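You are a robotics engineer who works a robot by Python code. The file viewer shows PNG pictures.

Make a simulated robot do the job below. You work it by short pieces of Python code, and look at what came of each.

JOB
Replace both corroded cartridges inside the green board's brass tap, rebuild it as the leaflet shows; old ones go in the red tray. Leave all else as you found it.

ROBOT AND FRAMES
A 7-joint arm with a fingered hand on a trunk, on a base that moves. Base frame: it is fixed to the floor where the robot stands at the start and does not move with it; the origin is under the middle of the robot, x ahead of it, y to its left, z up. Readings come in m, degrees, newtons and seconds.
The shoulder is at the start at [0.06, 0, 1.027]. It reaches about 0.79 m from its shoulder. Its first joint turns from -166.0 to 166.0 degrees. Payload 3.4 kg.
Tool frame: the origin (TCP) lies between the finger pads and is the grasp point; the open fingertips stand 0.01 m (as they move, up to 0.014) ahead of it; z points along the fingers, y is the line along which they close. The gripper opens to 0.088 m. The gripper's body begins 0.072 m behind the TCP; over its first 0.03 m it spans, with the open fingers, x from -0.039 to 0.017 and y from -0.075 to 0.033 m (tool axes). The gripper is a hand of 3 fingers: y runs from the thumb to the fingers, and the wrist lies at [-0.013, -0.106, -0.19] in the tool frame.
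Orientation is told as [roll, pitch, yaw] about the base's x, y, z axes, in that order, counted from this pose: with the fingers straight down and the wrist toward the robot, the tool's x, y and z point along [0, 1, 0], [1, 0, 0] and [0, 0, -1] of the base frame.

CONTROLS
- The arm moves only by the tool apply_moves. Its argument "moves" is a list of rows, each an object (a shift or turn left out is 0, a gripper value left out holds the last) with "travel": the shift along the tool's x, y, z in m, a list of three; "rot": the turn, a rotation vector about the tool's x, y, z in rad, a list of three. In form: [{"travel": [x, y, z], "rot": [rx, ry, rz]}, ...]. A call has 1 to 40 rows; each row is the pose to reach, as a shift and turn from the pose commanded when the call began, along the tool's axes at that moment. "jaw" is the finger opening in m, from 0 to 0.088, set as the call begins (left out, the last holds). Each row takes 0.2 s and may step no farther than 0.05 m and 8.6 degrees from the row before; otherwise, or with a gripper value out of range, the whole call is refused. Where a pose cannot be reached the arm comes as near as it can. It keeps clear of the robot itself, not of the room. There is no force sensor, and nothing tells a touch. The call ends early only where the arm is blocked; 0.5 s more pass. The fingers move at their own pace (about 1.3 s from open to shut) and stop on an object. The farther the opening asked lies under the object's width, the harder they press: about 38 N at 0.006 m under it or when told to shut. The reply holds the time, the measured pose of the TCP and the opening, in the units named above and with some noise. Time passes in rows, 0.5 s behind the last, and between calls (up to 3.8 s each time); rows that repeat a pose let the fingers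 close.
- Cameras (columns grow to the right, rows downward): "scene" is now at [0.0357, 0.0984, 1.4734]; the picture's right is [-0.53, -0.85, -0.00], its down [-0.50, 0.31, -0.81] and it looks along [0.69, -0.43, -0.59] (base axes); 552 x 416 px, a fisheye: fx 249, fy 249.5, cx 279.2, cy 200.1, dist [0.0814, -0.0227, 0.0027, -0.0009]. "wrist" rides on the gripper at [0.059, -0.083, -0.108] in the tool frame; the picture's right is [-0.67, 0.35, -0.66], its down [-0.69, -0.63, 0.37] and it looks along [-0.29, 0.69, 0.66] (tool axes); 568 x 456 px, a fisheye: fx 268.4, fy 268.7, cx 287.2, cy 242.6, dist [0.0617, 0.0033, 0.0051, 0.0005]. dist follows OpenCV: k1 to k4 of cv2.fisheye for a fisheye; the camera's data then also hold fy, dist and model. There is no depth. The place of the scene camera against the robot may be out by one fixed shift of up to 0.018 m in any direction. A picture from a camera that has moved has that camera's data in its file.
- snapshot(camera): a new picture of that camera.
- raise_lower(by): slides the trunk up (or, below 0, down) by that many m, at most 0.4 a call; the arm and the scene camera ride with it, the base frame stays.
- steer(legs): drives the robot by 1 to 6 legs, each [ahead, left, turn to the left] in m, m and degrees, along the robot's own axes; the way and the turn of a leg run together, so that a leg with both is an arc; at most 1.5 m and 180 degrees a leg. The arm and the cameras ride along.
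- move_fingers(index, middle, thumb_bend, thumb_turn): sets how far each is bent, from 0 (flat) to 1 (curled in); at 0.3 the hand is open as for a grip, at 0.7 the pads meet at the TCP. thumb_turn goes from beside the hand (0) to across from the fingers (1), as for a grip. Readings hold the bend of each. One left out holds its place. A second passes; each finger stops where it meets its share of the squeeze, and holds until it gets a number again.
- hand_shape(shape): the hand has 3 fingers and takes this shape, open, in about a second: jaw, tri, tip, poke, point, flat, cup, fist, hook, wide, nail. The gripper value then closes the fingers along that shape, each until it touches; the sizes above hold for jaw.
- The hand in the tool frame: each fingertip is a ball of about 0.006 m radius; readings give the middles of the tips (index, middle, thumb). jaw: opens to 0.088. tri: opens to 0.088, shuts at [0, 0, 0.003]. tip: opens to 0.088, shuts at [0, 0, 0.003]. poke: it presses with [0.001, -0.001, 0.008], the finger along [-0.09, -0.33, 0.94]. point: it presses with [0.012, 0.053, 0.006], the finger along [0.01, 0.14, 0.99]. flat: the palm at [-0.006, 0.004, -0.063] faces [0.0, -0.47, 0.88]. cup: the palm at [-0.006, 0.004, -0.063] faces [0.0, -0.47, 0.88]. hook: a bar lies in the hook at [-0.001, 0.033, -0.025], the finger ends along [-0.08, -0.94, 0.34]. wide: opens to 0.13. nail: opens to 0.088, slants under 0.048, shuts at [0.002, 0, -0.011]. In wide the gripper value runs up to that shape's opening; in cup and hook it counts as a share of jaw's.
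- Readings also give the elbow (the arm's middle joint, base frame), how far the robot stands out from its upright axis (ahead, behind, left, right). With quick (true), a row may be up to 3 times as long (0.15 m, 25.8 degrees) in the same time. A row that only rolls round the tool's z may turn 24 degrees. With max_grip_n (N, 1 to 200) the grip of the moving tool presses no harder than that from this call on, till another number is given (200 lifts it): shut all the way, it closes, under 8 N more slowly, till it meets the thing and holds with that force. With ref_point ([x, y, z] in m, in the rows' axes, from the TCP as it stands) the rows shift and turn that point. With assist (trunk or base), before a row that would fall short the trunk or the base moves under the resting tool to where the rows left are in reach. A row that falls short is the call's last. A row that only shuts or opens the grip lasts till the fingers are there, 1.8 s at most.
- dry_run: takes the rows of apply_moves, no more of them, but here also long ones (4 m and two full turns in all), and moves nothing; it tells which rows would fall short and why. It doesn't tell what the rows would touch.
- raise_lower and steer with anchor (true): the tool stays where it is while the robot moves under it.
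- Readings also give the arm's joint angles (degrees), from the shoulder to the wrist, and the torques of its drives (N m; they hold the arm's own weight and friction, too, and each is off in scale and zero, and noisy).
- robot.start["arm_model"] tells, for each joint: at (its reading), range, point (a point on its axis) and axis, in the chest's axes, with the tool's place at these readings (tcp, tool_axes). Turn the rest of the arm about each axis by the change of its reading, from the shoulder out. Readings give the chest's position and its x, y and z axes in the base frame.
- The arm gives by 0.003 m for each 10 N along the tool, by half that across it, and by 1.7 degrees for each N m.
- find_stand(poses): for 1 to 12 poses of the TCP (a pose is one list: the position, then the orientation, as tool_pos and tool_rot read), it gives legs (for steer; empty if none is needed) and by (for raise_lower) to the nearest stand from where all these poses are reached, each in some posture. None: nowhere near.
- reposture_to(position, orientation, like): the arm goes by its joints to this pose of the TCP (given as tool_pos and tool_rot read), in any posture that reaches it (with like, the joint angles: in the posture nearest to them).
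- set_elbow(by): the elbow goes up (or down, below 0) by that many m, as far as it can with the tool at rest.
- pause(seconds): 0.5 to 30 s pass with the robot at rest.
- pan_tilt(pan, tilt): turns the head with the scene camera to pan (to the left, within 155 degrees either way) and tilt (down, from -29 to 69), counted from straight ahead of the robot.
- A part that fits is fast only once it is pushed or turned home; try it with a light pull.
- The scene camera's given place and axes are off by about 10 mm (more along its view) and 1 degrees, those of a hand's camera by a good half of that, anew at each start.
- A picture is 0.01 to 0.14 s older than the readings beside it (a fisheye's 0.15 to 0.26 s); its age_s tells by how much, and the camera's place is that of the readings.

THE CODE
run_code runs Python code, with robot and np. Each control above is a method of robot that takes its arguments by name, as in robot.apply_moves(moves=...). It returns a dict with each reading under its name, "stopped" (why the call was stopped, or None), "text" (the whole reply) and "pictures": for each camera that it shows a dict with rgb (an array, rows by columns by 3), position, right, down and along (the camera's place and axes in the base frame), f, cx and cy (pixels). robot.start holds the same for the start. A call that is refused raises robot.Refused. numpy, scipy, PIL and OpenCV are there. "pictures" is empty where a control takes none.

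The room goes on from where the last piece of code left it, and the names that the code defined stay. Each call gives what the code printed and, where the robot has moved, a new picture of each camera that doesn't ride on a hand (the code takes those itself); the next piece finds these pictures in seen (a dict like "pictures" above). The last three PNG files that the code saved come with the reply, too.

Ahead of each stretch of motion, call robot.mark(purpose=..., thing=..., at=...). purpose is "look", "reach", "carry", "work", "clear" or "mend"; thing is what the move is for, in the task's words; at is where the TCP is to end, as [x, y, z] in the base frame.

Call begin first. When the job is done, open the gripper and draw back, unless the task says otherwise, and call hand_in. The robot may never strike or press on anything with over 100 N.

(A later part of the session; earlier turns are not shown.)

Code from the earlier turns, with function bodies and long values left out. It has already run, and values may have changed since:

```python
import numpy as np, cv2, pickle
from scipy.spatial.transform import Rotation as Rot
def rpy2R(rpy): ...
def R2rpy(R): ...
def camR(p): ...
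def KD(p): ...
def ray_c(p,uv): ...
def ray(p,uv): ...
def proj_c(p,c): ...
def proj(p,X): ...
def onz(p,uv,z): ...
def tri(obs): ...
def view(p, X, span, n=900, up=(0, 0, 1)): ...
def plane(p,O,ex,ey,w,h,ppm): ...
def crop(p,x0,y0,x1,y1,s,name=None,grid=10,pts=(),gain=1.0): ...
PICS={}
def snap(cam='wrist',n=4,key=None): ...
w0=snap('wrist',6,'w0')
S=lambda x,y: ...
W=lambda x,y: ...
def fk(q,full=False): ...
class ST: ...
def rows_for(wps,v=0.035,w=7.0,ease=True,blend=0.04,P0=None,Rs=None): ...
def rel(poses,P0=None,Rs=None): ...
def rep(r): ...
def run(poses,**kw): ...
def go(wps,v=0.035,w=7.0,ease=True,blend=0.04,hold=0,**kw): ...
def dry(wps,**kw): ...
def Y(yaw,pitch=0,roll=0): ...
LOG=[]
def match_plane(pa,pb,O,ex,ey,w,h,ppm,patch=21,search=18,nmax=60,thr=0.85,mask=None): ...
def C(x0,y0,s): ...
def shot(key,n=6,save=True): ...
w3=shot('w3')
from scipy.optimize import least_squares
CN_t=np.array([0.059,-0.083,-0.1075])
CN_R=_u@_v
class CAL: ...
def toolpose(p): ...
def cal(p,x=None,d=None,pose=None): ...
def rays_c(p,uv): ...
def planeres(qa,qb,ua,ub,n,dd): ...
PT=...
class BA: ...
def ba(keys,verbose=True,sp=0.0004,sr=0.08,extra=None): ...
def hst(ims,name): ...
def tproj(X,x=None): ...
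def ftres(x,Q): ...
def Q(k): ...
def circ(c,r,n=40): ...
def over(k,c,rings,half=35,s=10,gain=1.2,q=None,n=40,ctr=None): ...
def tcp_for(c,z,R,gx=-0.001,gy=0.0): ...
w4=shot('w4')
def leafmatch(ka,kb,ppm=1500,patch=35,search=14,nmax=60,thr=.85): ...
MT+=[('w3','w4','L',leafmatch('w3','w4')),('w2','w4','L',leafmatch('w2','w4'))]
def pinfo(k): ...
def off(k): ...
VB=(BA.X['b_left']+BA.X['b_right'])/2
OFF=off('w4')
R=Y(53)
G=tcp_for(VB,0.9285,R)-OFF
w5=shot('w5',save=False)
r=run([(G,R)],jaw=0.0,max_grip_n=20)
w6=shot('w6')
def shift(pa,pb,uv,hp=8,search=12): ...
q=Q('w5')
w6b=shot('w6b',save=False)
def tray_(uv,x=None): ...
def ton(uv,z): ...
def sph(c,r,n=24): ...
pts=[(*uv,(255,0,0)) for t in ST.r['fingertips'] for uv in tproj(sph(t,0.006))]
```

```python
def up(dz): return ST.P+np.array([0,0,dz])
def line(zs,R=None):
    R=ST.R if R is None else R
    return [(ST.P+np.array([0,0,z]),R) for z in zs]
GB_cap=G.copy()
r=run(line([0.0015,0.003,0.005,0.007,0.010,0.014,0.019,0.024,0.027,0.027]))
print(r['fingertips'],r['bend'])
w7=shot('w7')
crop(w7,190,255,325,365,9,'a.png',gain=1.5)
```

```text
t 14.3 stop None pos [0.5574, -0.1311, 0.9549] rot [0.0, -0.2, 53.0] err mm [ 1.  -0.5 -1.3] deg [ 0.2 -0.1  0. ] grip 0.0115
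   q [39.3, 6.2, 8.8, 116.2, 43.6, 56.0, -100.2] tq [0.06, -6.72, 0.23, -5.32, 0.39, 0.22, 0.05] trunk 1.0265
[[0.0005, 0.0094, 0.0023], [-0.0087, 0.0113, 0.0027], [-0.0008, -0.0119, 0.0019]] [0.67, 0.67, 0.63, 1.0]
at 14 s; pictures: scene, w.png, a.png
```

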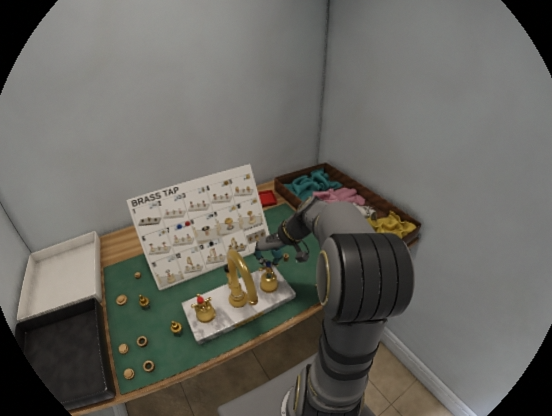

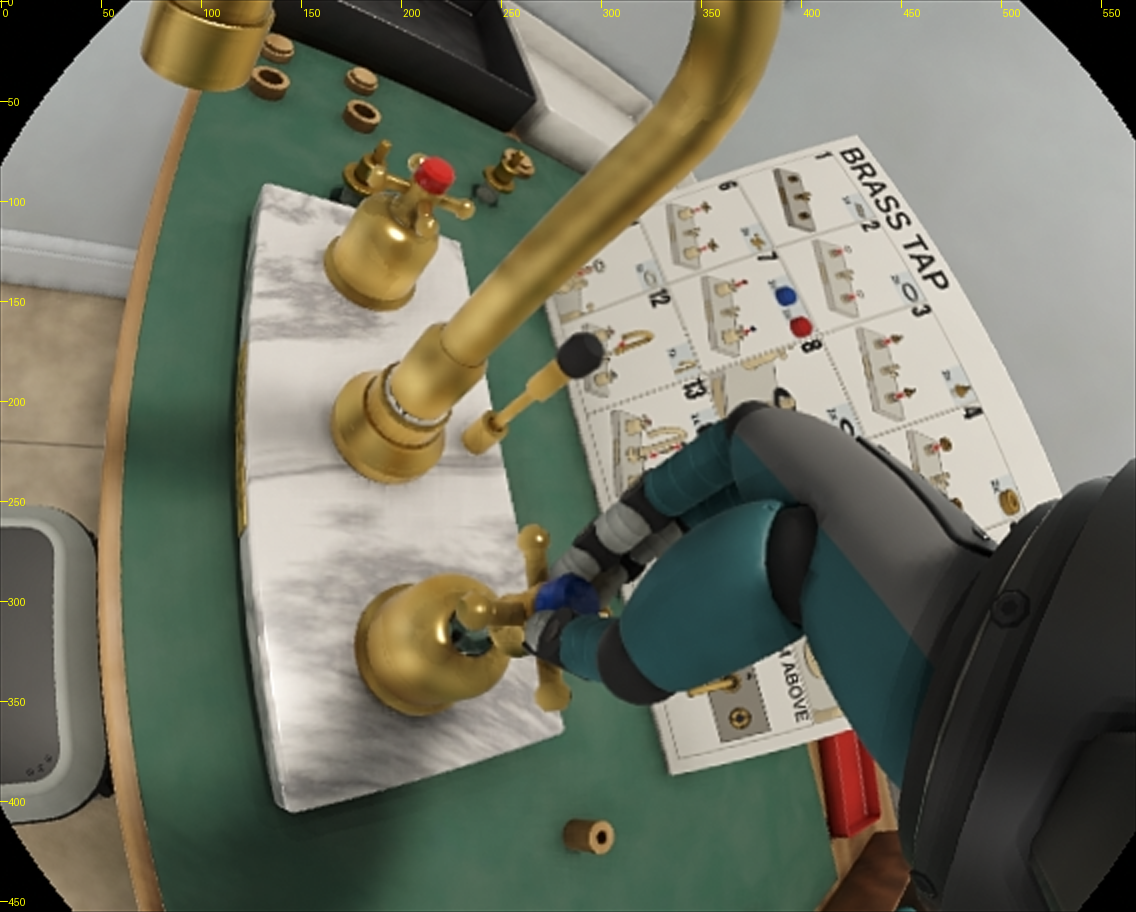

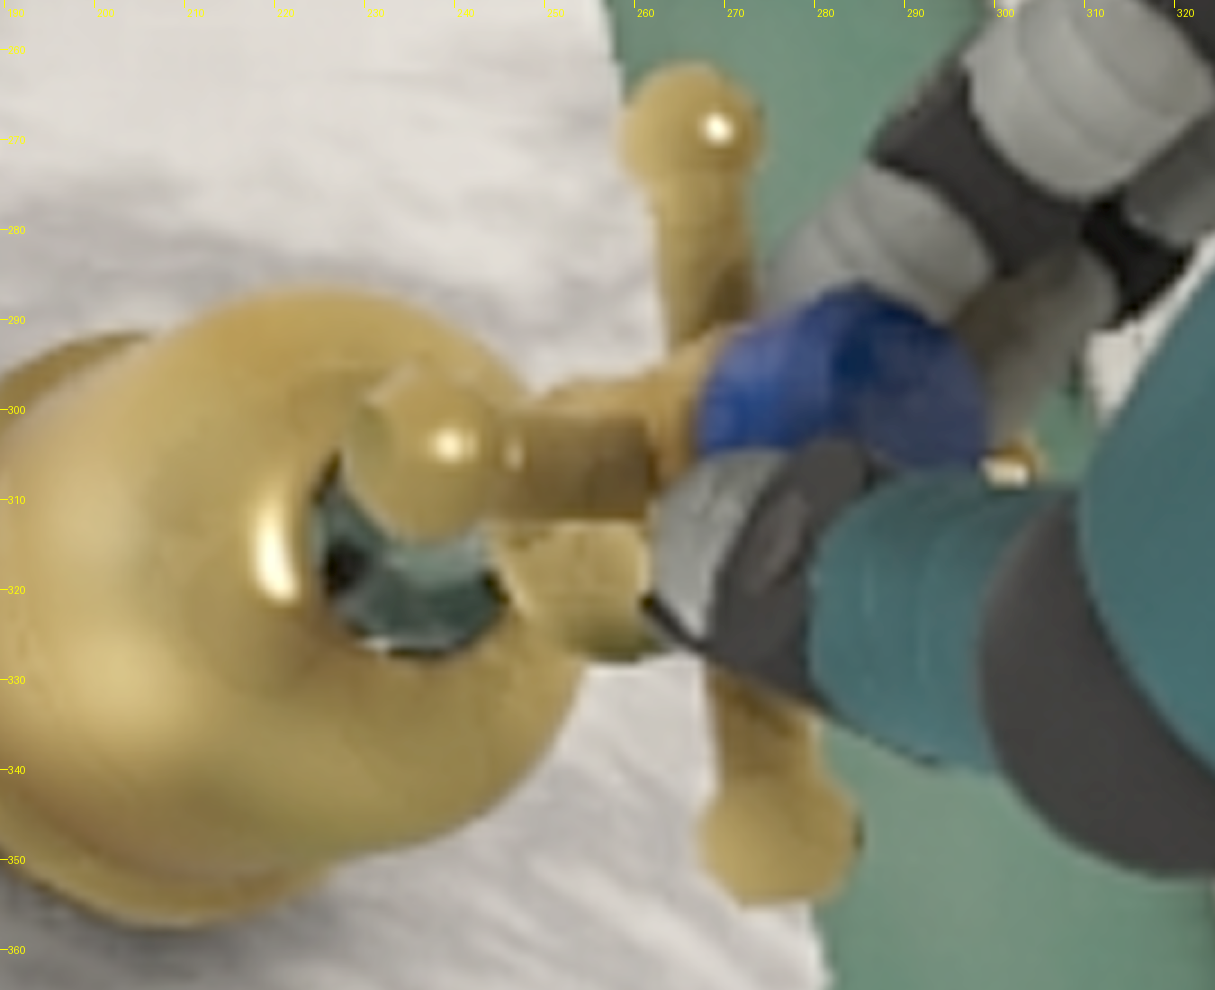

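```python
X,e=tri([(Q('w1'),(194,300.5)),(w0,W(507,519))]); print(X)
for z in (0.825,0.835): print(z,onz(Q('w1'),(194,300.5),z),onz(Q('w1'),(232,332),z))
pin1=onz(Q('w1'),(194,300.5),0.832)
R=Y(53); tg=np.array([pin1[0],pin1[1],0.895])
robot.mark(purpose='carry',thing='blue handle',at=[float(pin1[0]),float(pin1[1]),0.856])
r=go([(up(0.02),R),([0.535,-0.24,0.965],R),(tg,R)],v=0.025,hold=1,max_grip_n=10)
print(r['fingertips'],r['bend'])
w8=shot('w8')
crop(w8,190,255,325,365,9,'a.png',gain=1.5)
```

```text
[ 0.51146523 -0.27817904  0.82994639]
0.825 [ 0.51569354 -0.275649    0.825     ] [ 0.52799252 -0.36628408  0.825     ]
0.835 [ 0.51113549 -0.27437668  0.835     ] [ 0.52315499 -0.36295221  0.835     ]
t 17.0 stop None pos [0.5132, -0.2753, 0.8955] rot [-0.1, 0.1, 53.0] err mm [ 0.7 -0.5  0.5] deg [-0.1 -0.   0. ] grip 0.0111
   q [56.5, 21.3, 3.6, 108.3, 40.3, 63.1, -120.9] tq [0.11, -8.12, 0.27, -4.55, 0.32, 0.23, 0.0] trunk 1.0264
[[0.0058, 0.01, 0.0026], [-0.0096, 0.011, 0.0033], [-0.0002, -0.01, 0.002]] [0.67, 0.66, 0.65, 1.0]
at 17 s; pictures: scene, w.png, a.png
```

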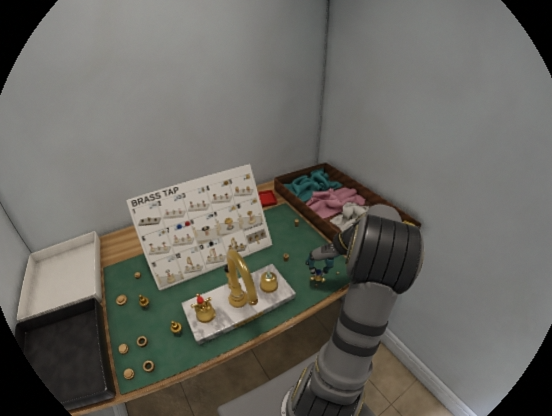

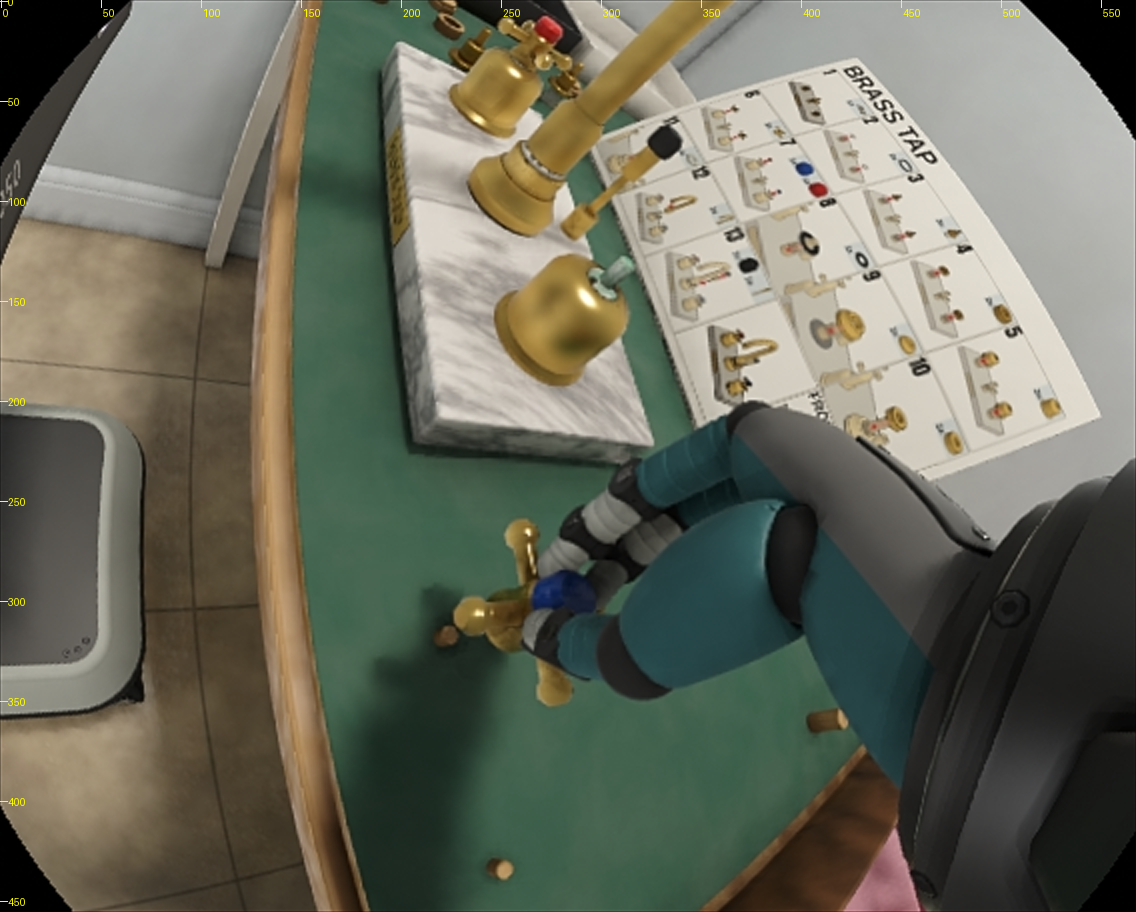

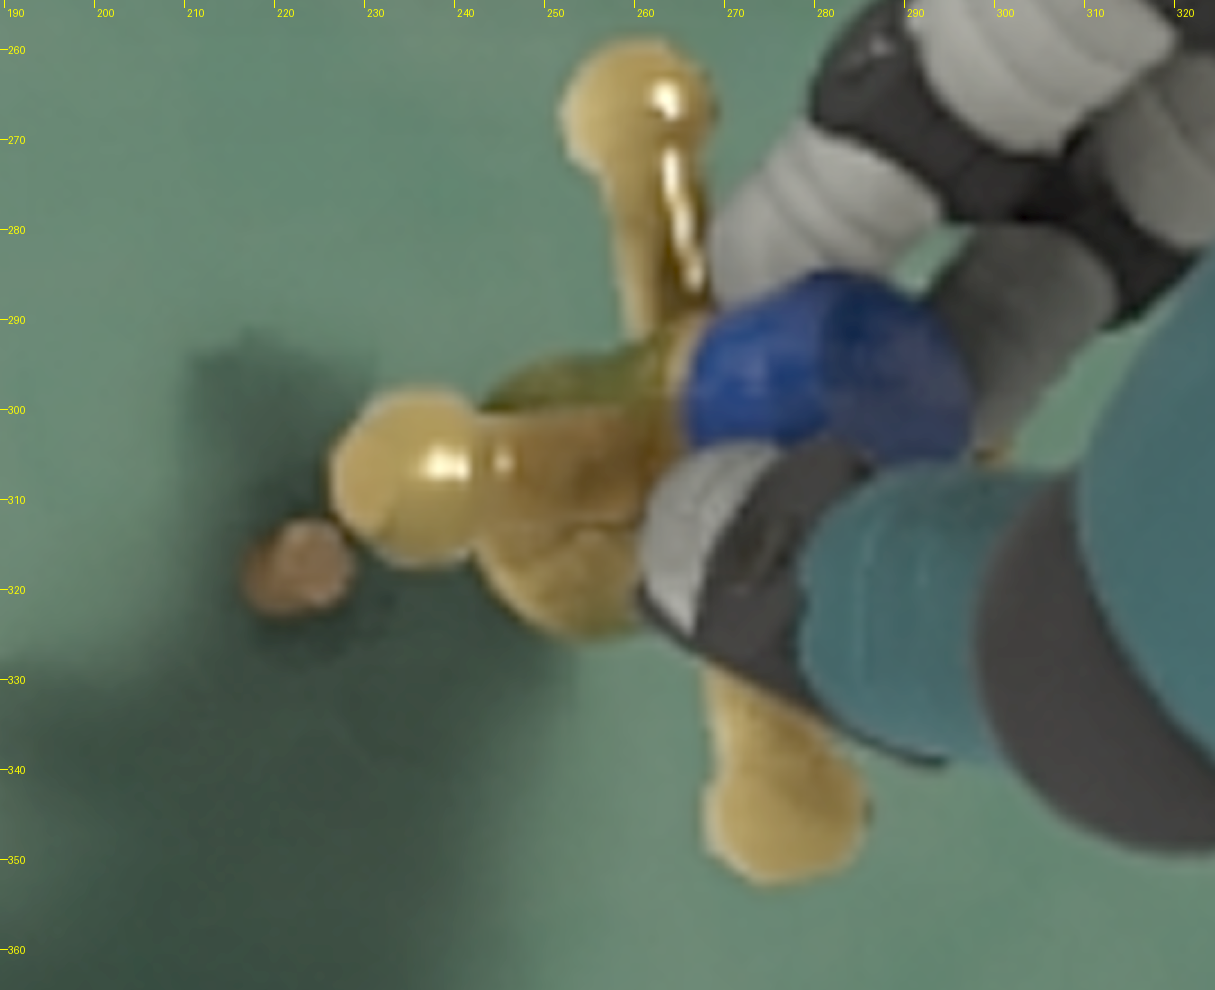

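```python
def setpose(k):
    p=PICS[k]; P,R=toolpose(p)
    Pm=(P+np.array(p['rd']['tool_pos']))/2
    Rm=Rot.from_matrix([R,rpy2R(p['rd']['tool_rot'])]).mean().as_matrix()
    p['pose']=(Pm,Rm)
for k in ('w2','w3','w4','w5','w6','w7','w8'): setpose(k)
BA.d={}
for k in ('w5','w7','w8'):
    MT.append(('w4',k,'L',leafmatch('w4',k)))
MT.append(('w2','w8','L',leafmatch('w2','w8')))
print([len(m[3]) for m in MT])
hst([crop(PICS[k],x-14,y-14,x+14,y+14,12,gain=1.3) for k,x,y in (('w4',291,419),('w5',308,421),('w7',294,418),('w8',222,317))],'a.png')
hst([crop(PICS[k],x-14,y-14,x+14,y+14,12,gain=1.3) for k,x,y in (('w3',126,384),('w4',141,402),('w5',151,408),('w8',212,214))],'b.png')
hst([crop(w8,295,120,325,155,12,gain=1.2),crop(w8,235,420,265,455,12,gain=1.2),crop(w8,310,205,340,240,12,gain=1.2)],'c.png')
```

```text
[69, 28, 39, 33, 42, 44, 49, 44, 60]
at 17 s; pictures: a.png, b.png, c.png
```

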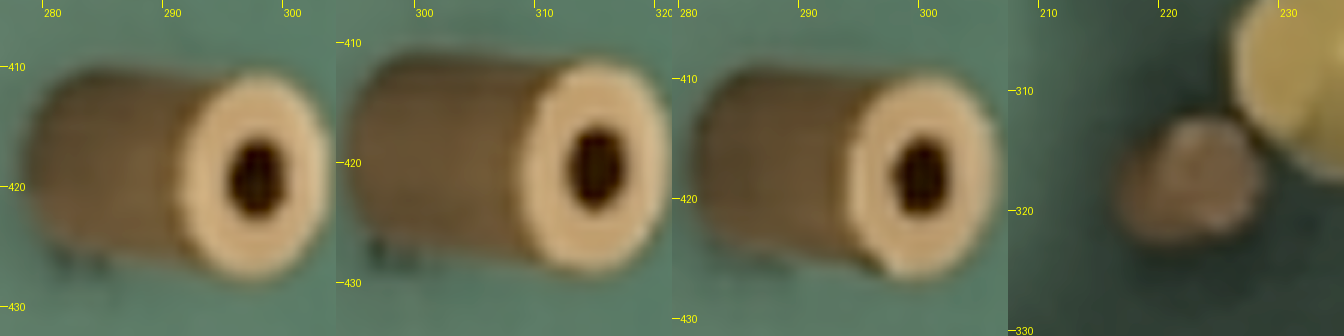

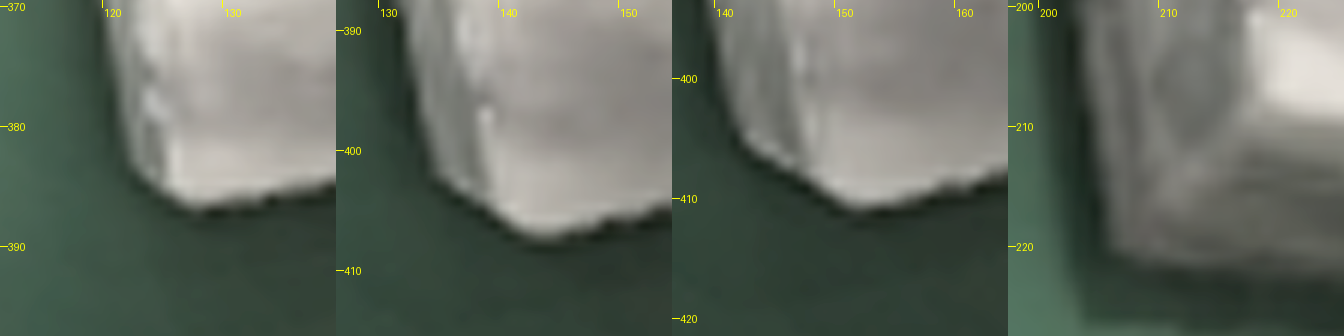

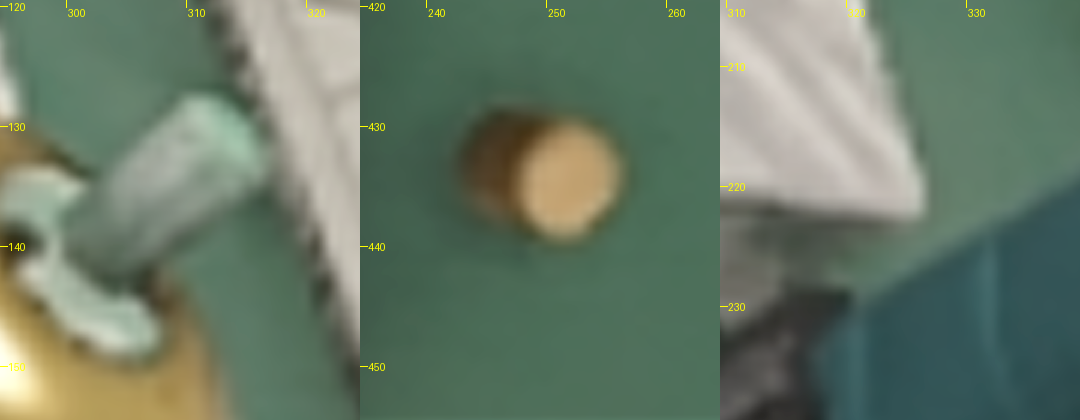

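```python
PT['peg'].update({'w4':(298.0,419.3),'w5':(315.1,420.5),'w7':(300.2,418.2)})
F=C(225,245,7)
PT['b_left']['w5']=F(230,154); PT['b_front']['w5']=F(42,452)
del PT['b_front']['w1']; del PT['b_front']['w3']
PT['pin1']={'w1':(194.2,300.3),'w8':(224.2,317.0)}; PT['pin2']={'w1':(232.2,332),'w8':(251.8,434.3)}
ba(['w1','w2','w3','w4','w5','w7','w8'],extra=ftres,sp=0.0007)
for k in ('w2','w3','w4','w5','w7','w8'): print(k,np.round(off(k)*1e3,2),np.round(np.degrees(Rot.from_matrix(Q(k)['tR']@PICS[k]['R'].T).as_rotvec()),2))
pg=BA.X['peg']
hst([over(k,pg,[(0.0072,pg[2]),(0.0072,0.826)],half=22,s=12) for k in ('w3','w5')],'a.png')
Hh=C(190,255,9)
def fit_handle(obs,x0=None,free_tilt=True):
    # obs: dict of name->uv, and radii; pose in the tool frame; model axes: a=0..3 balls, ('cap',z)
    def pts(x):
        Rm=Rot.from_rotvec([x[3],x[4],0]).as_matrix()@Rot.from_rotvec([0,0,x[5]]).as_matrix(); o={}
        for i in range(4): o[i]=x[:3]+Rm@np.array([np.cos(i*np.pi/2),np.sin(i*np.pi/2),0])*HR
        o['cap']=x[:3]+Rm@np.array([0,0,-HC]); o['bot']=x[:3]+Rm@np.array([0,0,HB]); o['R']=Rm
        return o
    def f(x):
        o=pts(x); return np.concatenate([(tproj(o[k])-uv)/(0.3 if k!='cap' else 0.6) for k,uv in obs.items()]+[x[3:5]/0.15])
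    s=least_squares(f,np.array([0,0,0.014,0,0,np.radians(45)]) if x0 is None else x0); sd=np.sqrt(np.diag(np.linalg.inv(s.jac.T@s.jac)))
    o=pts(s.x); print('centre',np.round(s.x[:3]*1e3,1),'+-',np.round(sd[:3]*1e3,1),'tilt,yaw',np.round(np.degrees(s.x[3:]),1),'+-',np.round(np.degrees(sd[3:]),1),'res',np.round(s.fun,1),'bot',np.round(o['bot']*1e3,1))
    return o
HR=np.linalg.norm(BA.X['b_left']-BA.X['b_right'])/2; HC=0.0175; HB=0.014; print(HR)
o5=fit_handle({0:F(230,154),3:F(42,452),1:F(485,390),'cap':(284.6,298.6)})
o8=fit_handle({0:Hh(638,114),3:Hh(418,478),2:Hh(786,799),'cap':(288.3,297.3)})
```

```text
t mm [ 3.42 -1.5  -6.45] +- [0.75 0.78 1.05] r deg [-0.1   0.53 -0.14] +- [0.12 0.15 0.23] slab 1.6439
{'w1w2L': 0.3, 'w1w3L': 0.36, 'w2w3L': 0.25, 'w3w4L': 0.26, 'w2w4L': 0.18, 'w4w5L': 0.2, 'w4w7L': 0.61, 'w4w8L': 0.25, 'w2w8L': 0.18, 'b_left': 0.27, 'b_back': 0.36, 'b_right': 0.78, 'slabBR': 0.44, 'peg': 0.25, 'b_front': 0.21, 'pin1': 0.29, 'pin2': 0.02, 'extra': 0.65, 'pose': 1.36, 'prior': 0.72}
w1 [ 0.91 -3.33  0.45] [-0.03  0.14  0.04]
w2 [-0.43  0.13  1.25] [-0.01  0.01  0.04]
w3 [ 0.49  0.29 -0.03] [-0.06 -0.17 -0.13]
w4 [-0.73 -0.37 -2.38] [-0.03  0.01 -0.02]
w5 [0.78 0.11 0.79] [0.06 0.01 0.07]
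w7 [ 0.01 -0.04 -4.67] [-0.01  0.05 -0.03]
w8 [-0.1  -0.03  0.26] [0.13 0.01 0.02]
b_left [ 0.5548 -0.1062  0.9132]
b_back [ 0.5828 -0.1271  0.9138]
b_right [ 0.5619 -0.1551  0.9129]
slabBR [ 0.635  -0.1743  0.8505]
peg [ 0.6555 -0.2332  0.8435]
b_front [ 0.5365 -0.133   0.9074]
pin1 [ 0.5122 -0.2747  0.8296]
pin2 [ 0.52   -0.3619  0.8387]
w2 [-0.7  -1.01  0.95] [-0.01  0.01  0.13]
w3 [ 0.87  0.21 -0.89] [ 0.08 -0.3  -0.06]
w4 [ 1.17  0.5  -1.25] [ 0.18 -0.09 -0.  ]
w5 [ 1.65 -0.31  0.48] [ 0.24 -0.06  0.04]
w7 [ 1.31 -0.65 -4.96] [ 0.13 -0.08 -0.  ]
w8 [ 1.36 -0.78  1.57] [0.   0.04 0.03]
0.02471678784691109
centre [ 0.5 -0.5 15.8] +- [0.4 0.7 1. ] tilt,yaw [-0.4  0.4 45.1] +- [0.7 0.6 0.3] res [-0.3 -1.   0.8  0.3  0.2  0.7 -1.4 -0.1 -0.   0. ] bot [ 0.6 -0.4 29.8]
centre [-2.   2.2 17.4] +- [0.3 0.5 0.7] tilt,yaw [ 3.   1.9 46.2] +- [0.7 0.7 0.4] res [-0.1 -0.3  0.3 -0.2  0.2  0.3 -1.   0.4  0.4  0.2] bot [-1.5  1.4 31.3]
at 17 s; pictures: a.png
```

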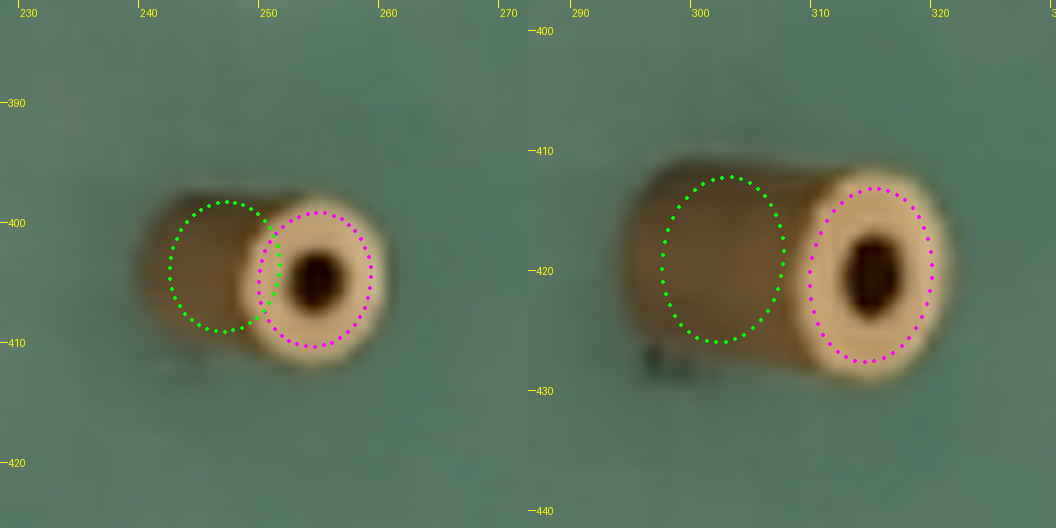

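```python
rs=[robot.snapshot(camera='wrist') for _ in range(3)]
for r_ in rs:
    p=r_['pictures']['wrist']; print(p['age_s'],np.round(p['position'],4),[shift(w8,p,uv) for uv in [(403,85),(222,317),(331,71)]])
print(np.round(w8['position'],4),w8['age_s'],w7['age_s'],w5['age_s'],w4['age_s'])
print([shift(w4,w7,uv) for uv in [(391,149),(297,419),(286,180),(141,402)]])
for P_,R_,rd in LOG: print(rd['time_s'],np.round(P_,4),rd['tool_pos'])
```

```text
0.243 [ 0.4178 -0.3063  1.0048] [array([0.  , 0.02, 1.  ]), array([ 0.04, -0.03,  1.  ]), array([-0.03, -0.01,  1.  ])]
0.243 [ 0.4178 -0.3063  1.0048] [array([0.  , 0.02, 1.  ]), array([ 0.04, -0.03,  1.  ]), array([-0.03, -0.01,  1.  ])]
0.243 [ 0.4178 -0.3063  1.0048] [array([-0.  ,  0.02,  1.  ]), array([ 0.03, -0.03,  1.  ]), array([-0.04, -0.01,  1.  ])]
[ 0.4178 -0.3063  1.0048] 0.243 0.234 0.246 0.249
[array([ 1.65, -1.07,  0.98]), array([ 2.42, -1.09,  0.95]), array([ 2.94, -2.06,  0.97]), array([ 2.17, -1.12,  0.98])]
4.4 [ 0.7  -0.15  1.06] [0.6996, -0.151, 1.0598]
6.8 [ 0.555 -0.14   1.035] [0.555, -0.1399, 1.0341]
9.0 [ 0.5576 -0.1307  0.955 ] [0.5593, -0.1289, 0.9557]
10.2 [ 0.5564 -0.1306  0.9292] [0.5578, -0.1305, 0.9287]
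12.1 [ 0.5564 -0.1306  0.9292] [0.5583, -0.1304, 0.93]
14.3 [ 0.5564 -0.1306  0.9562] [0.5574, -0.1311, 0.9549]
17.0 [ 0.5125 -0.2748  0.895 ] [0.5132, -0.2753, 0.8955]
at 17 s; pictures: none, as the robot has not moved
```

```python
def shot(key,n=6,save=True,wait=0.5):
    rd0={k:v for k,v in ST.r.items() if k!='pictures'}
    if wait:
        r=robot.pause(seconds=wait); ST.r=r
    p=snap('wrist',n,key); p['P']=ST.P.copy(); p['R']=ST.R.copy(); p['rd']={k:v for k,v in ST.r.items() if k!='pictures'}; p['rd0']=rd0
    setpose(key); p['settled']=bool(wait)
    print(key,'read-cmd',np.round((p['pose'][0]-p['P'])*1e3,1),np.round(np.degrees(Rot.from_matrix(p['pose'][1]@p['R'].T).as_rotvec()),2),'tips',p['rd']['fingertips'],'grip',p['rd']['grip_width'])
    if save: crop(p,0,0,568,456,2,'w.png',grid=50)
    pickle.dump(PICS,open('pics.pkl','wb'))
    return p
w9=shot('w9',save=False)
print([shift(w8,w9,uv) for uv in [(403,85),(222,317),(331,71),(260,267),(236,308),(250,434)]])
print(ST.r['text'])
```

```text
w9 read-cmd [ 1.4 -0.8  1.4] [-0.15  0.04 -0.  ] tips [[0.0058, 0.01, 0.0026], [-0.0089, 0.0124, 0.0031], [-0.0002, -0.01, 0.002]] grip 0.011
[array([ 1.99, -1.41,  0.96]), array([-0.06, -1.17,  0.73]), array([ 2.59, -2.2 ,  0.97]), array([0.02, 0.01, 1.  ]), array([-0.01,  0.06,  0.98]), array([ 3.84, -2.83,  0.98])]
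time_s: 17.5
tool_pos: [0.5132, -0.2753, 0.8956]
tool_rot: [-0.1, 0.1, 53.0]
grip_width: 0.011
shape: jaw
bend: [0.67, 0.65, 0.65, 1.0]
fingertips: [[0.0058, 0.01, 0.0026], [-0.0089, 0.0124, 0.0031], [-0.0002, -0.01, 0.002]]
joint angles: [56.5, 21.2, 3.6, 108.3, 40.2, 63.1, -120.8]
joint torques: [0.05, -8.55, 0.47, -4.46, 0.4, 0.33, 0.02]
elbow: [0.2747, -0.1823, 1.2579]
trunk travel left (down, up): [-0.5, 0.09]
robot x, y, heading: [0.1296, -0.0995, 8.1]
stands out: [0.401, 0.262, 0.278, 0.362]
chest position: [0.1286, -0.0996, 1.0264]
chest axes: [[0.99, 0.1414, 0.0004], [-0.1414, 0.99, 0.0], [-0.0004, -0.0001, 1.0]]
head pan, tilt: [-31.8, 36.2]
at 17 s; pictures: scene
```

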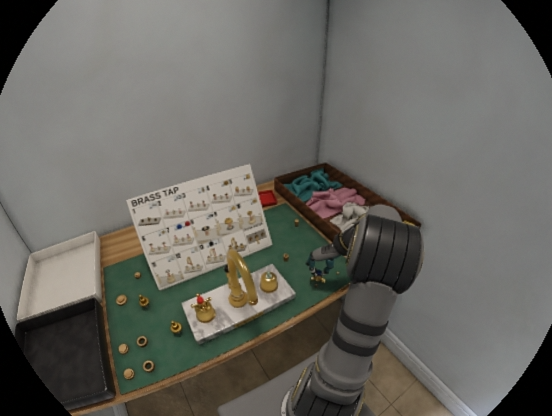

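```python
src=open('lib3.py').read()
def ba(keys,verbose=True,sp=0.0007,sr=0.1,extra=None,fixcal=False):
    names=[n for n in PT if sum(k in keys for k in PT[n])>=2]
    X0=[tri([(cal(PICS[k]),uv) for k,uv in PT[n].items() if k in keys])[0] for n in names]
    x0=np.concatenate([CAL.x,[*BA.leaf[0][:2],BA.leaf[1]],[0.853],np.concatenate([BA.d.get(k,np.zeros(6)) for k in keys]),np.ravel(X0)])
    mt=[(a,b,pl,np.array([m[0] for m in M]),np.array([m[1] for m in M])) for a,b,pl,M in MT if a in keys and b in keys and len(M)]
    sc=np.array([1. if PICS[k].get('settled') else 5. for k in keys])[:,None]
    def f(x,split=False):
        Qq={k:cal(PICS[k],x[:6],x[10+6*i:16+6*i]) for i,k in enumerate(keys)}
        out={}
        for a,b,pl,ua,ub in mt:
            nn,dd=(np.array([x[6],x[7],1]),x[8]) if pl=='L' else (np.array([0,0,1.]),x[9])
            out[a+b+pl]=planeres(Qq[a],Qq[b],ua,ub,nn,dd).ravel()/0.35
        X=x[10+6*len(keys):].reshape(-1,3)
        for n,Xi in zip(names,X): out[n]=np.concatenate([(proj(Qq[k],Xi)-uv)/0.3 for k,uv in PT[n].items() if k in keys])
        if extra: out['extra']=extra(x[:6],Qq)
        d=x[10:10+6*len(keys)].reshape(-1,6)
        out['pose']=np.concatenate([(d[:,:3]/sp/sc).ravel(),(d[:,3:]/np.radians(sr)/np.sqrt(sc)).ravel()])
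        out['prior']=np.concatenate([x[:3]/0.005,x[3:6]/np.radians(0.6),[(x[9]-0.853)/0.02]])
        return out if split else np.concatenate(list(out.values()))
    s=least_squares(f,x0,loss='soft_l1',x_scale=1e-3,max_nfev=30)
    x=s.x; cov=np.linalg.pinv(s.jac.T@s.jac); sd=np.sqrt(abs(np.diag(cov)))
    CAL.x=x[:6].copy(); BA.d.update({k:x[10+6*i:16+6*i] for i,k in enumerate(keys)}); BA.X=dict(zip(names,x[10+6*len(keys):].reshape(-1,3))); BA.slab=x[9]; BA.leaf=(np.array([x[6],x[7],1]),x[8])
    if verbose:
        print('t mm',np.round(x[:3]*1e3,2),'+-',np.round(sd[:3]*1e3,2),'r deg',np.round(np.degrees(x[3:6]),2),'+-',np.round(np.degrees(sd[3:6]),2),'slab',round(x[9],4))
        print({k:round(float(np.sqrt(np.mean(v**2))),2) for k,v in f(x,True).items()})
        for k in keys: print(k,np.round(BA.d[k][:3]*1e3,2),np.round(np.degrees(BA.d[k][3:]),2),'vs cmd',np.round(off(k)*1e3,1) if 'P' in PICS[k] else '')
        for n in names: print(n,np.round(BA.X[n],4))
w6['settled']=True
MT+=[('w4','w6','L',leafmatch('w4','w6')),('w6','w9','L',leafmatch('w6','w9')),('w2','w9','L',leafmatch('w2','w9')),('w2','w6','L',leafmatch('w2','w6'))]
PT['peg']['w6']=(315.1+1.72,420.5+0.31); PT['b_left']['w6']=F(273,148)
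PT['pin2']['w9']=(251.8+3.84,434.3-2.83)
KEYS=['w1','w2','w3','w4','w5','w6','w8','w9']
ba(KEYS,extra=ftres)
crop(w9,205,295,265,335,18,'a.png',gain=1.7)
```

```text
t mm [ 3.66 -1.59 -5.96] +- [1.02 0.87 1.3 ] r deg [-0.19  0.36 -0.19] +- [0.19 0.23 0.28] slab 0.853
{'w1w2L': 0.3, 'w1w3L': 0.35, 'w2w3L': 0.24, 'w3w4L': 0.24, 'w2w4L': 0.17, 'w4w5L': 0.19, 'w4w8L': 0.25, 'w2w8L': 0.17, 'w4w6L': 0.36, 'w6w9L': 0.18, 'w2w9L': 0.16, 'w2w6L': 0.26, 'b_left': 2.91, 'b_back': 0.35, 'b_right': 0.73, 'slabBR': 0.54, 'peg': 0.51, 'b_front': 0.11, 'pin1': 0.29, 'pin2': 0.12, 'extra': 0.64, 'pose': 0.43, 'prior': 0.61}
w1 [ 2.62 -1.76  0.23] [0.02 0.04 0.  ] vs cmd 
w2 [-2.14  0.01  3.09] [ 0.04 -0.07  0.01] vs cmd [-2.4 -1.1  2.8]
w3 [0.84 0.96 1.25] [-0.13 -0.25 -0.17] vs cmd [1.2 0.9 0.4]
w4 [ 0.02 -0.04  0.09] [-0.08 -0.02 -0.04] vs cmd [1.9 0.8 1.2]
w5 [1.74 0.42 3.73] [0.03 0.04 0.07] vs cmd [2.6 0.  3.4]
w6 [-0.09  0.04 -0.58] [-0.01  0.01 -0.01] vs cmd [2.3 0.4 0.5]
w8 [1.35 2.   3.53] [0.09 0.   0.  ] vs cmd [2.8 1.3 4.8]
w9 [-0.07 -0.1   0.09] [0.02 0.02 0.02] vs cmd [ 1.4 -0.9  1.5]
b_left [ 0.5544 -0.1066  0.9179]
b_back [ 0.582  -0.1272  0.9184]
b_right [ 0.5614 -0.1548  0.9175]
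slabBR [ 0.6338 -0.1738  0.8562]
peg [ 0.6541 -0.2318  0.8493]
b_front [ 0.5355 -0.1333  0.9137]
pin1 [ 0.5127 -0.273   0.835 ]
pin2 [ 0.5206 -0.3592  0.8437]
at 17 s; pictures: a.png
```

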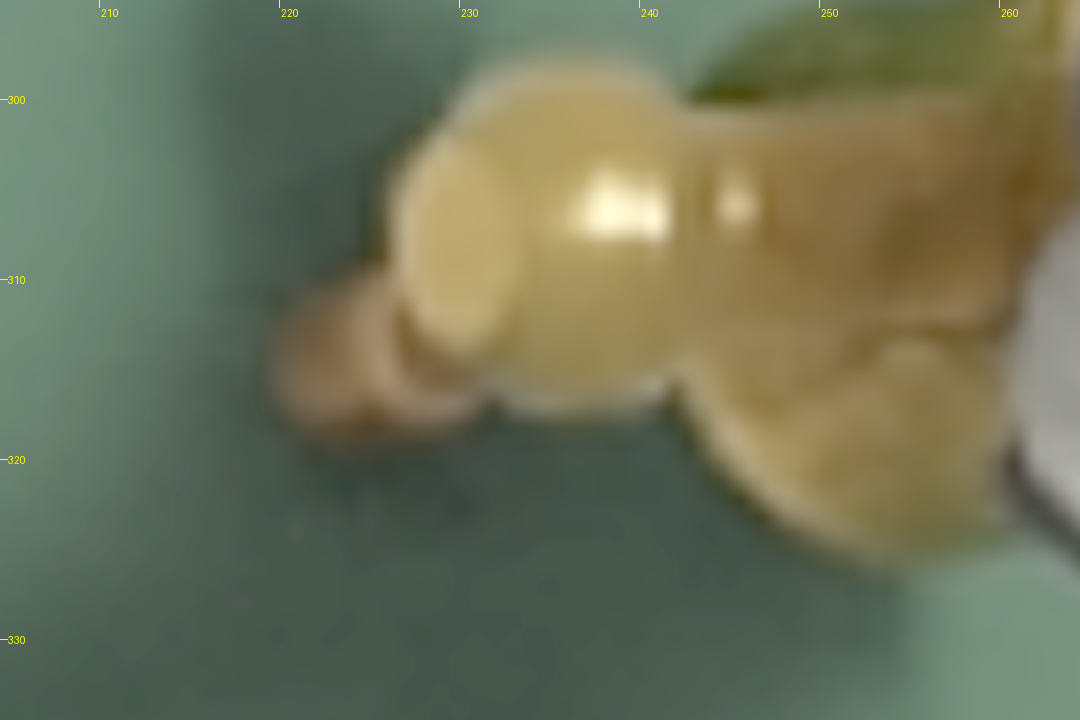

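```python
lib4=r'''
from scipy.ndimage import map_coordinates, gaussian_filter
def edgesnap(img,uv,nrm,rng=2.5):
    ts=np.arange(-rng-1,rng+1.01,0.25); tan=np.stack([-nrm[:,1],nrm[:,0]],1)
    prof=0
    for o in (-0.7,0,0.7):
        P=uv[:,None,:]+ts[None,:,None]*nrm[:,None,:]+o*tan[:,None,:]
        prof=prof+np.stack([map_coordinates(img[...,c],[P[...,1],P[...,0]],order=3,mode='nearest') for c in range(3)],-1)/3
    g=np.linalg.norm(prof[:,4:]-prof[:,:-4],axis=-1); tt=ts[2:-2]
    gw=g*np.exp(-0.5*(tt/(rng*1.2))**2)
    j=np.clip(gw.argmax(1),1,len(tt)-2); i=np.arange(len(uv))
    a,b,c=g[i,j-1],g[i,j],g[i,j+1]; dj=np.clip(0.5*(a-c)/np.minimum(a-2*b+c,-1e-6),-1,1)
    return tt[j]+0.25*dj,b
def fitrev(specs,par,free,it=3,rng=2.5,prior=None,show=None,half=30,s=12,gain=1.4,minG=6):
    """specs: list of (q, rexpr, zexpr, (a0,a1)) ; angles from the side nearest the camera, + = counter-clockwise seen from above.
    or (q, rexpr, (z0expr,z1expr), +1/-1) for a silhouette line. par has x,y,(tx,ty tilt about z=z0)"""
    par=dict(par); par.setdefault('tx',0.); par.setdefault('ty',0.); par.setdefault('z0',0.)
    ev_=lambda e,P: eval(e,{},P) if isinstance(e,str) else e
    def model(P,sp):
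        q,re_,ze,arc=sp; r_=ev_(re_,P); o=q['position']; az=np.arctan2(o[1]-par0['y'],o[0]-par0['x'])
        if isinstance(ze,tuple):
            z=np.linspace(ev_(ze[0],P),ev_(ze[1],P),8); dd=np.hypot(o[1]-P['y'],o[0]-P['x']); az=np.arctan2(o[1]-P['y'],o[0]-P['x']); th=np.full(8,az+arc*np.arccos(r_/dd))
        else:
            th=az+np.radians(np.linspace(arc[0],arc[1],max(4,int(abs(arc[1]-arc[0])/9)))); z=np.full(len(th),ev_(ze,P))
        X=np.stack([P['x']+r_*np.cos(th)+P['tx']*(z-P['z0']),P['y']+r_*np.sin(th)+P['ty']*(z-P['z0']),z-r_*(P['tx']*np.cos(th)+P['ty']*np.sin(th))],1)
        return proj(q,X)
    par0=dict(par); imgs={}
    for k in range(it):
        obs=[]
        for sp in specs:
            q=sp[0]; key=id(q['rgb'])
            if key not in imgs: imgs[key]=q['rgb'].astype(float)
            uv=model(par,sp); t=np.gradient(uv,axis=0); t/=np.linalg.norm(t,axis=1)[:,None]; nr=np.stack([t[:,1],-t[:,0]],1)
            u0=np.maximum(uv.min(0).astype(int)-10,0); u1=uv.max(0).astype(int)+12
            d,g=edgesnap(imgs[key][u0[1]:u1[1],u0[0]:u1[0]],uv-u0,nr,rng if k==0 else max(1.2,rng*0.6))
            obs.append((uv+d[:,None]*nr,nr,np.clip(g/25,0,1)*(g>minG)))
        def f(x):
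            P=dict(par); P.update(zip(free,x))
            out=[((model(P,sp)-e)*nr).sum(1)*wt/0.3 for sp,(e,nr,wt) in zip(specs,obs)]
            if prior: out.append(np.array([(P[n]-m)/sd for n,(m,sd) in prior.items()]))
            return np.concatenate(out)
        so=least_squares(f,[par[n] for n in free],loss='cauchy',f_scale=1.5,x_scale=1e-3)
        par.update(zip(free,so.x))
    sd=np.sqrt(abs(np.diag(np.linalg.pinv(so.jac.T@so.jac))))
    print({n:f'{par[n]:.4f}+-{e*1e3:.2f}' for n,e in zip(free,sd)},'rms',round(float(np.sqrt(np.mean(so.fun**2))*0.3),2))
    ims=[]; done=[]
    for sp in specs:
        q=sp[0]
        if any(q is d for d in done): continue
        done.append(q); pts=[]; al=[]
        for sp2,(e,nr,wt) in zip(specs,obs):
            if sp2[0] is q:
                m=model(par,sp2); al.append(m); pts+=[(*u,(0,255,255)) for u,w_ in zip(e,wt) if w_>0]+[(*u,(255,0,0)) for u in m]
        al=np.vstack(al); u=((al.min(0)+al.max(0))/2).round()
        ims.append(crop(q,u[0]-half,u[1]-half,u[0]+half,u[1]+half,s,pts=pts,gain=gain))
    if show: hst(ims,show)
    par['ims']=ims
    return par
'''
open('lib4.py','w').write(lib4); exec(lib4)
del PT['b_left']['w6']
q3,q4,q6,q2,q8,q9=[Q(k) for k in ('w3','w4','w6','w2','w8','w9')]
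pg=BA.X['peg']
sp=[]
for q in (q2,q4,q6): sp+=[(q,'r','zt',(0,350)),(q,'r','zb',(-70,70))]
P=fitrev(sp,dict(x=pg[0],y=pg[1],r=0.0087,zt=pg[2],zb=0.829),['x','y','r','zt','zb'],show='a.png',half=20,s=12)
ZB=P['zb']
p1=onz(q8,(224.2,317.0),ZB+0.007); p2=onz(q8,(251.8,434.3),ZB+0.007)
P1=fitrev([(q8,'r','zt',(60,300)),(q8,'r',ZB,(-70,70)),(q9,'r',ZB,(-70,70))],dict(x=p1[0],y=p1[1],r=0.0035,zt=ZB+0.007),['x','y','r','zt'],show='b.png',half=14,s=18,rng=1.5)
P2=fitrev([(q8,'r','zt',(0,350)),(q8,'r',ZB,(-70,70)),(q9,'r','zt',(0,350)),(q9,'r',ZB,(-70,70))],dict(x=p2[0],y=p2[1],r=0.0035,zt=ZB+0.007),['x','y','r','zt'],show='c.png',half=14,s=18,rng=1.5)
o8=fit_handle({0:Hh(638,114),3:Hh(418,478),2:Hh(786,799),'cap':(288.3,297.3)})
print('hub bottom world',q9['tP']+q9['tR']@o8['bot'])
```

```text
{'x': '0.6538+-0.11', 'y': '-0.2317+-0.07', 'r': '0.0085+-0.04', 'zt': '0.8495+-0.14', 'zb': '0.8282+-0.19'} rms 0.19
{'x': '0.5131+-0.12', 'y': '-0.2729+-0.06', 'r': '0.0035+-0.06', 'zt': '0.8346+-0.33'} rms 0.49
{'x': '0.5258+-0.08', 'y': '-0.3621+-0.05', 'r': '0.0033+-0.03', 'zt': '0.8356+-0.13'} rms 0.11
centre [-2.1  2.3 17.5] +- [0.3 0.5 0.7] tilt,yaw [ 2.9  1.7 46.2] +- [0.7 0.7 0.4] res [-0.1 -0.3  0.3 -0.2  0.2  0.3 -1.   0.4  0.3  0.2] bot [-1.7  1.6 31.5]
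hub bottom world [ 0.51614575 -0.27538983  0.86501254]
at 17 s; pictures: a.png, b.png, c.png
```

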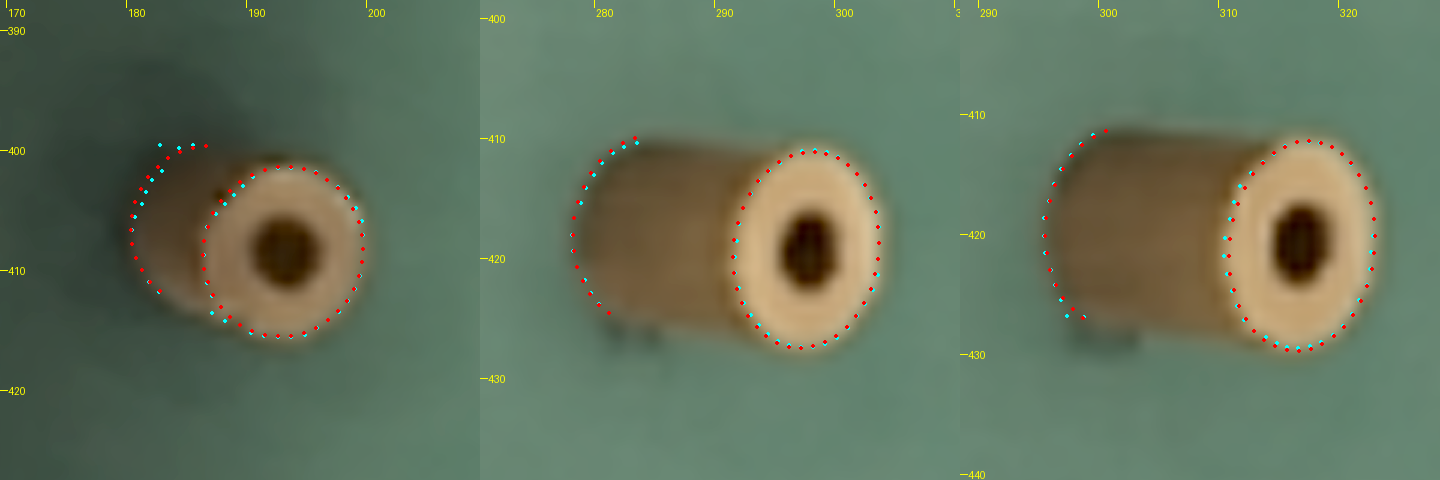

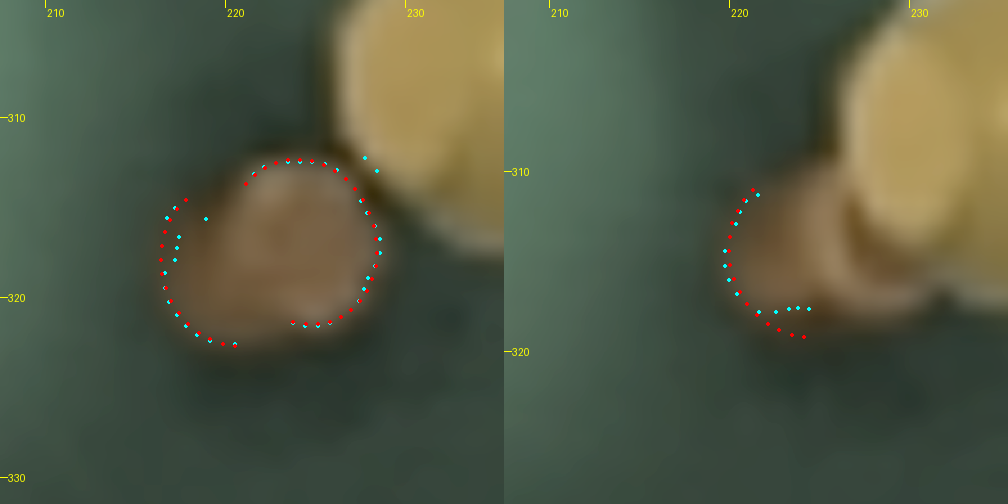

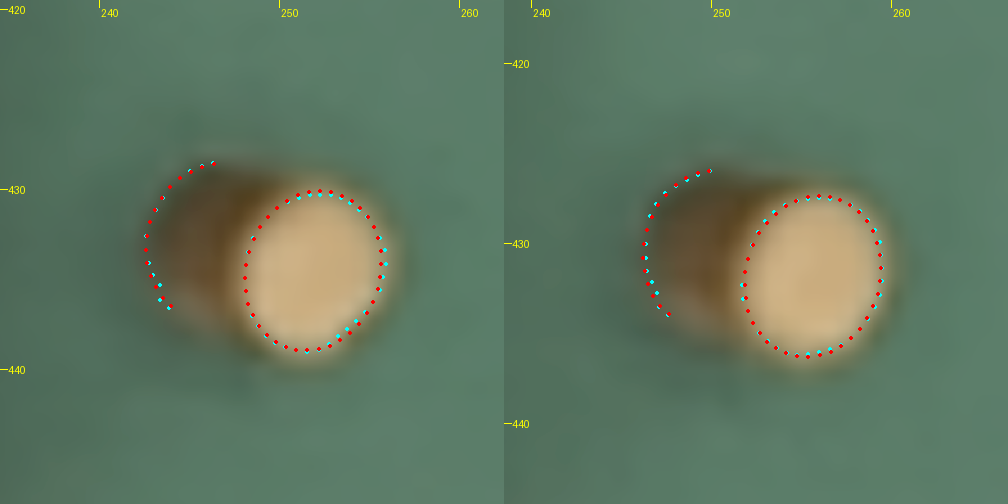

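```python
def level(R,ax):
    a=R@ax; d=np.array([0,0,-1.]); v=np.cross(a,d); s_=np.linalg.norm(v)
    return Rot.from_rotvec(v/max(s_,1e-9)*np.arcsin(s_)).as_matrix()@R
pts=[]
for z,rr,col in ((HB,0.010,(255,0,0)),(-HC,0.0072,(255,255,255)),(-HC+0.003,0.009,(0,255,255))):
    c0=(o8[0]+o8[2])/2
    pts+=[(*u,col) for u in tproj(c0+(circ([0,0,z],rr)@o8['R'].T))]
crop(w9,220,255,310,355,10,'b.png',pts=pts,gain=1.4)
PIN1=np.array([P1['x'],P1['y']]); PIN2=np.array([P2['x'],P2['y']])
Rl=level(Y(53),o8['R'][:,2]); OFF=off('w9')
tg=np.array([*PIN1,0.8395])-Rl@o8['bot']-OFF; print(tg,R2rpy(Rl))
go([(tg,Rl)],v=0.012)
w10=shot('w10')
crop(w10,215,255,315,355,10,'a.png',gain=1.6)
```

```text
[ 0.5077187  -0.27303753  0.86929577] [-1.74761567 -2.92121137 53.04456399]
t 18.8 stop None pos [0.5089, -0.2735, 0.8701] rot [-1.8, -2.6, 53.0] err mm [ 1.2 -0.5  0.8] deg [-0.3  0.2 -0. ] grip 0.0109
   q [59.0, 23.8, 4.3, 111.7, 44.8, 60.0, -129.0] tq [0.01, -8.16, 0.58, -4.08, 0.39, 0.32, 0.01] trunk 1.0264
w10 read-cmd [ 1.6 -0.9  0.6] [-0.22  0.2  -0.01] tips [[0.0046, 0.0103, 0.0028], [-0.0086, 0.0108, 0.0024], [0.0023, -0.0108, 0.0017]] grip 0.0117
at 19 s; pictures: scene, b.png, w.png, a.png
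```

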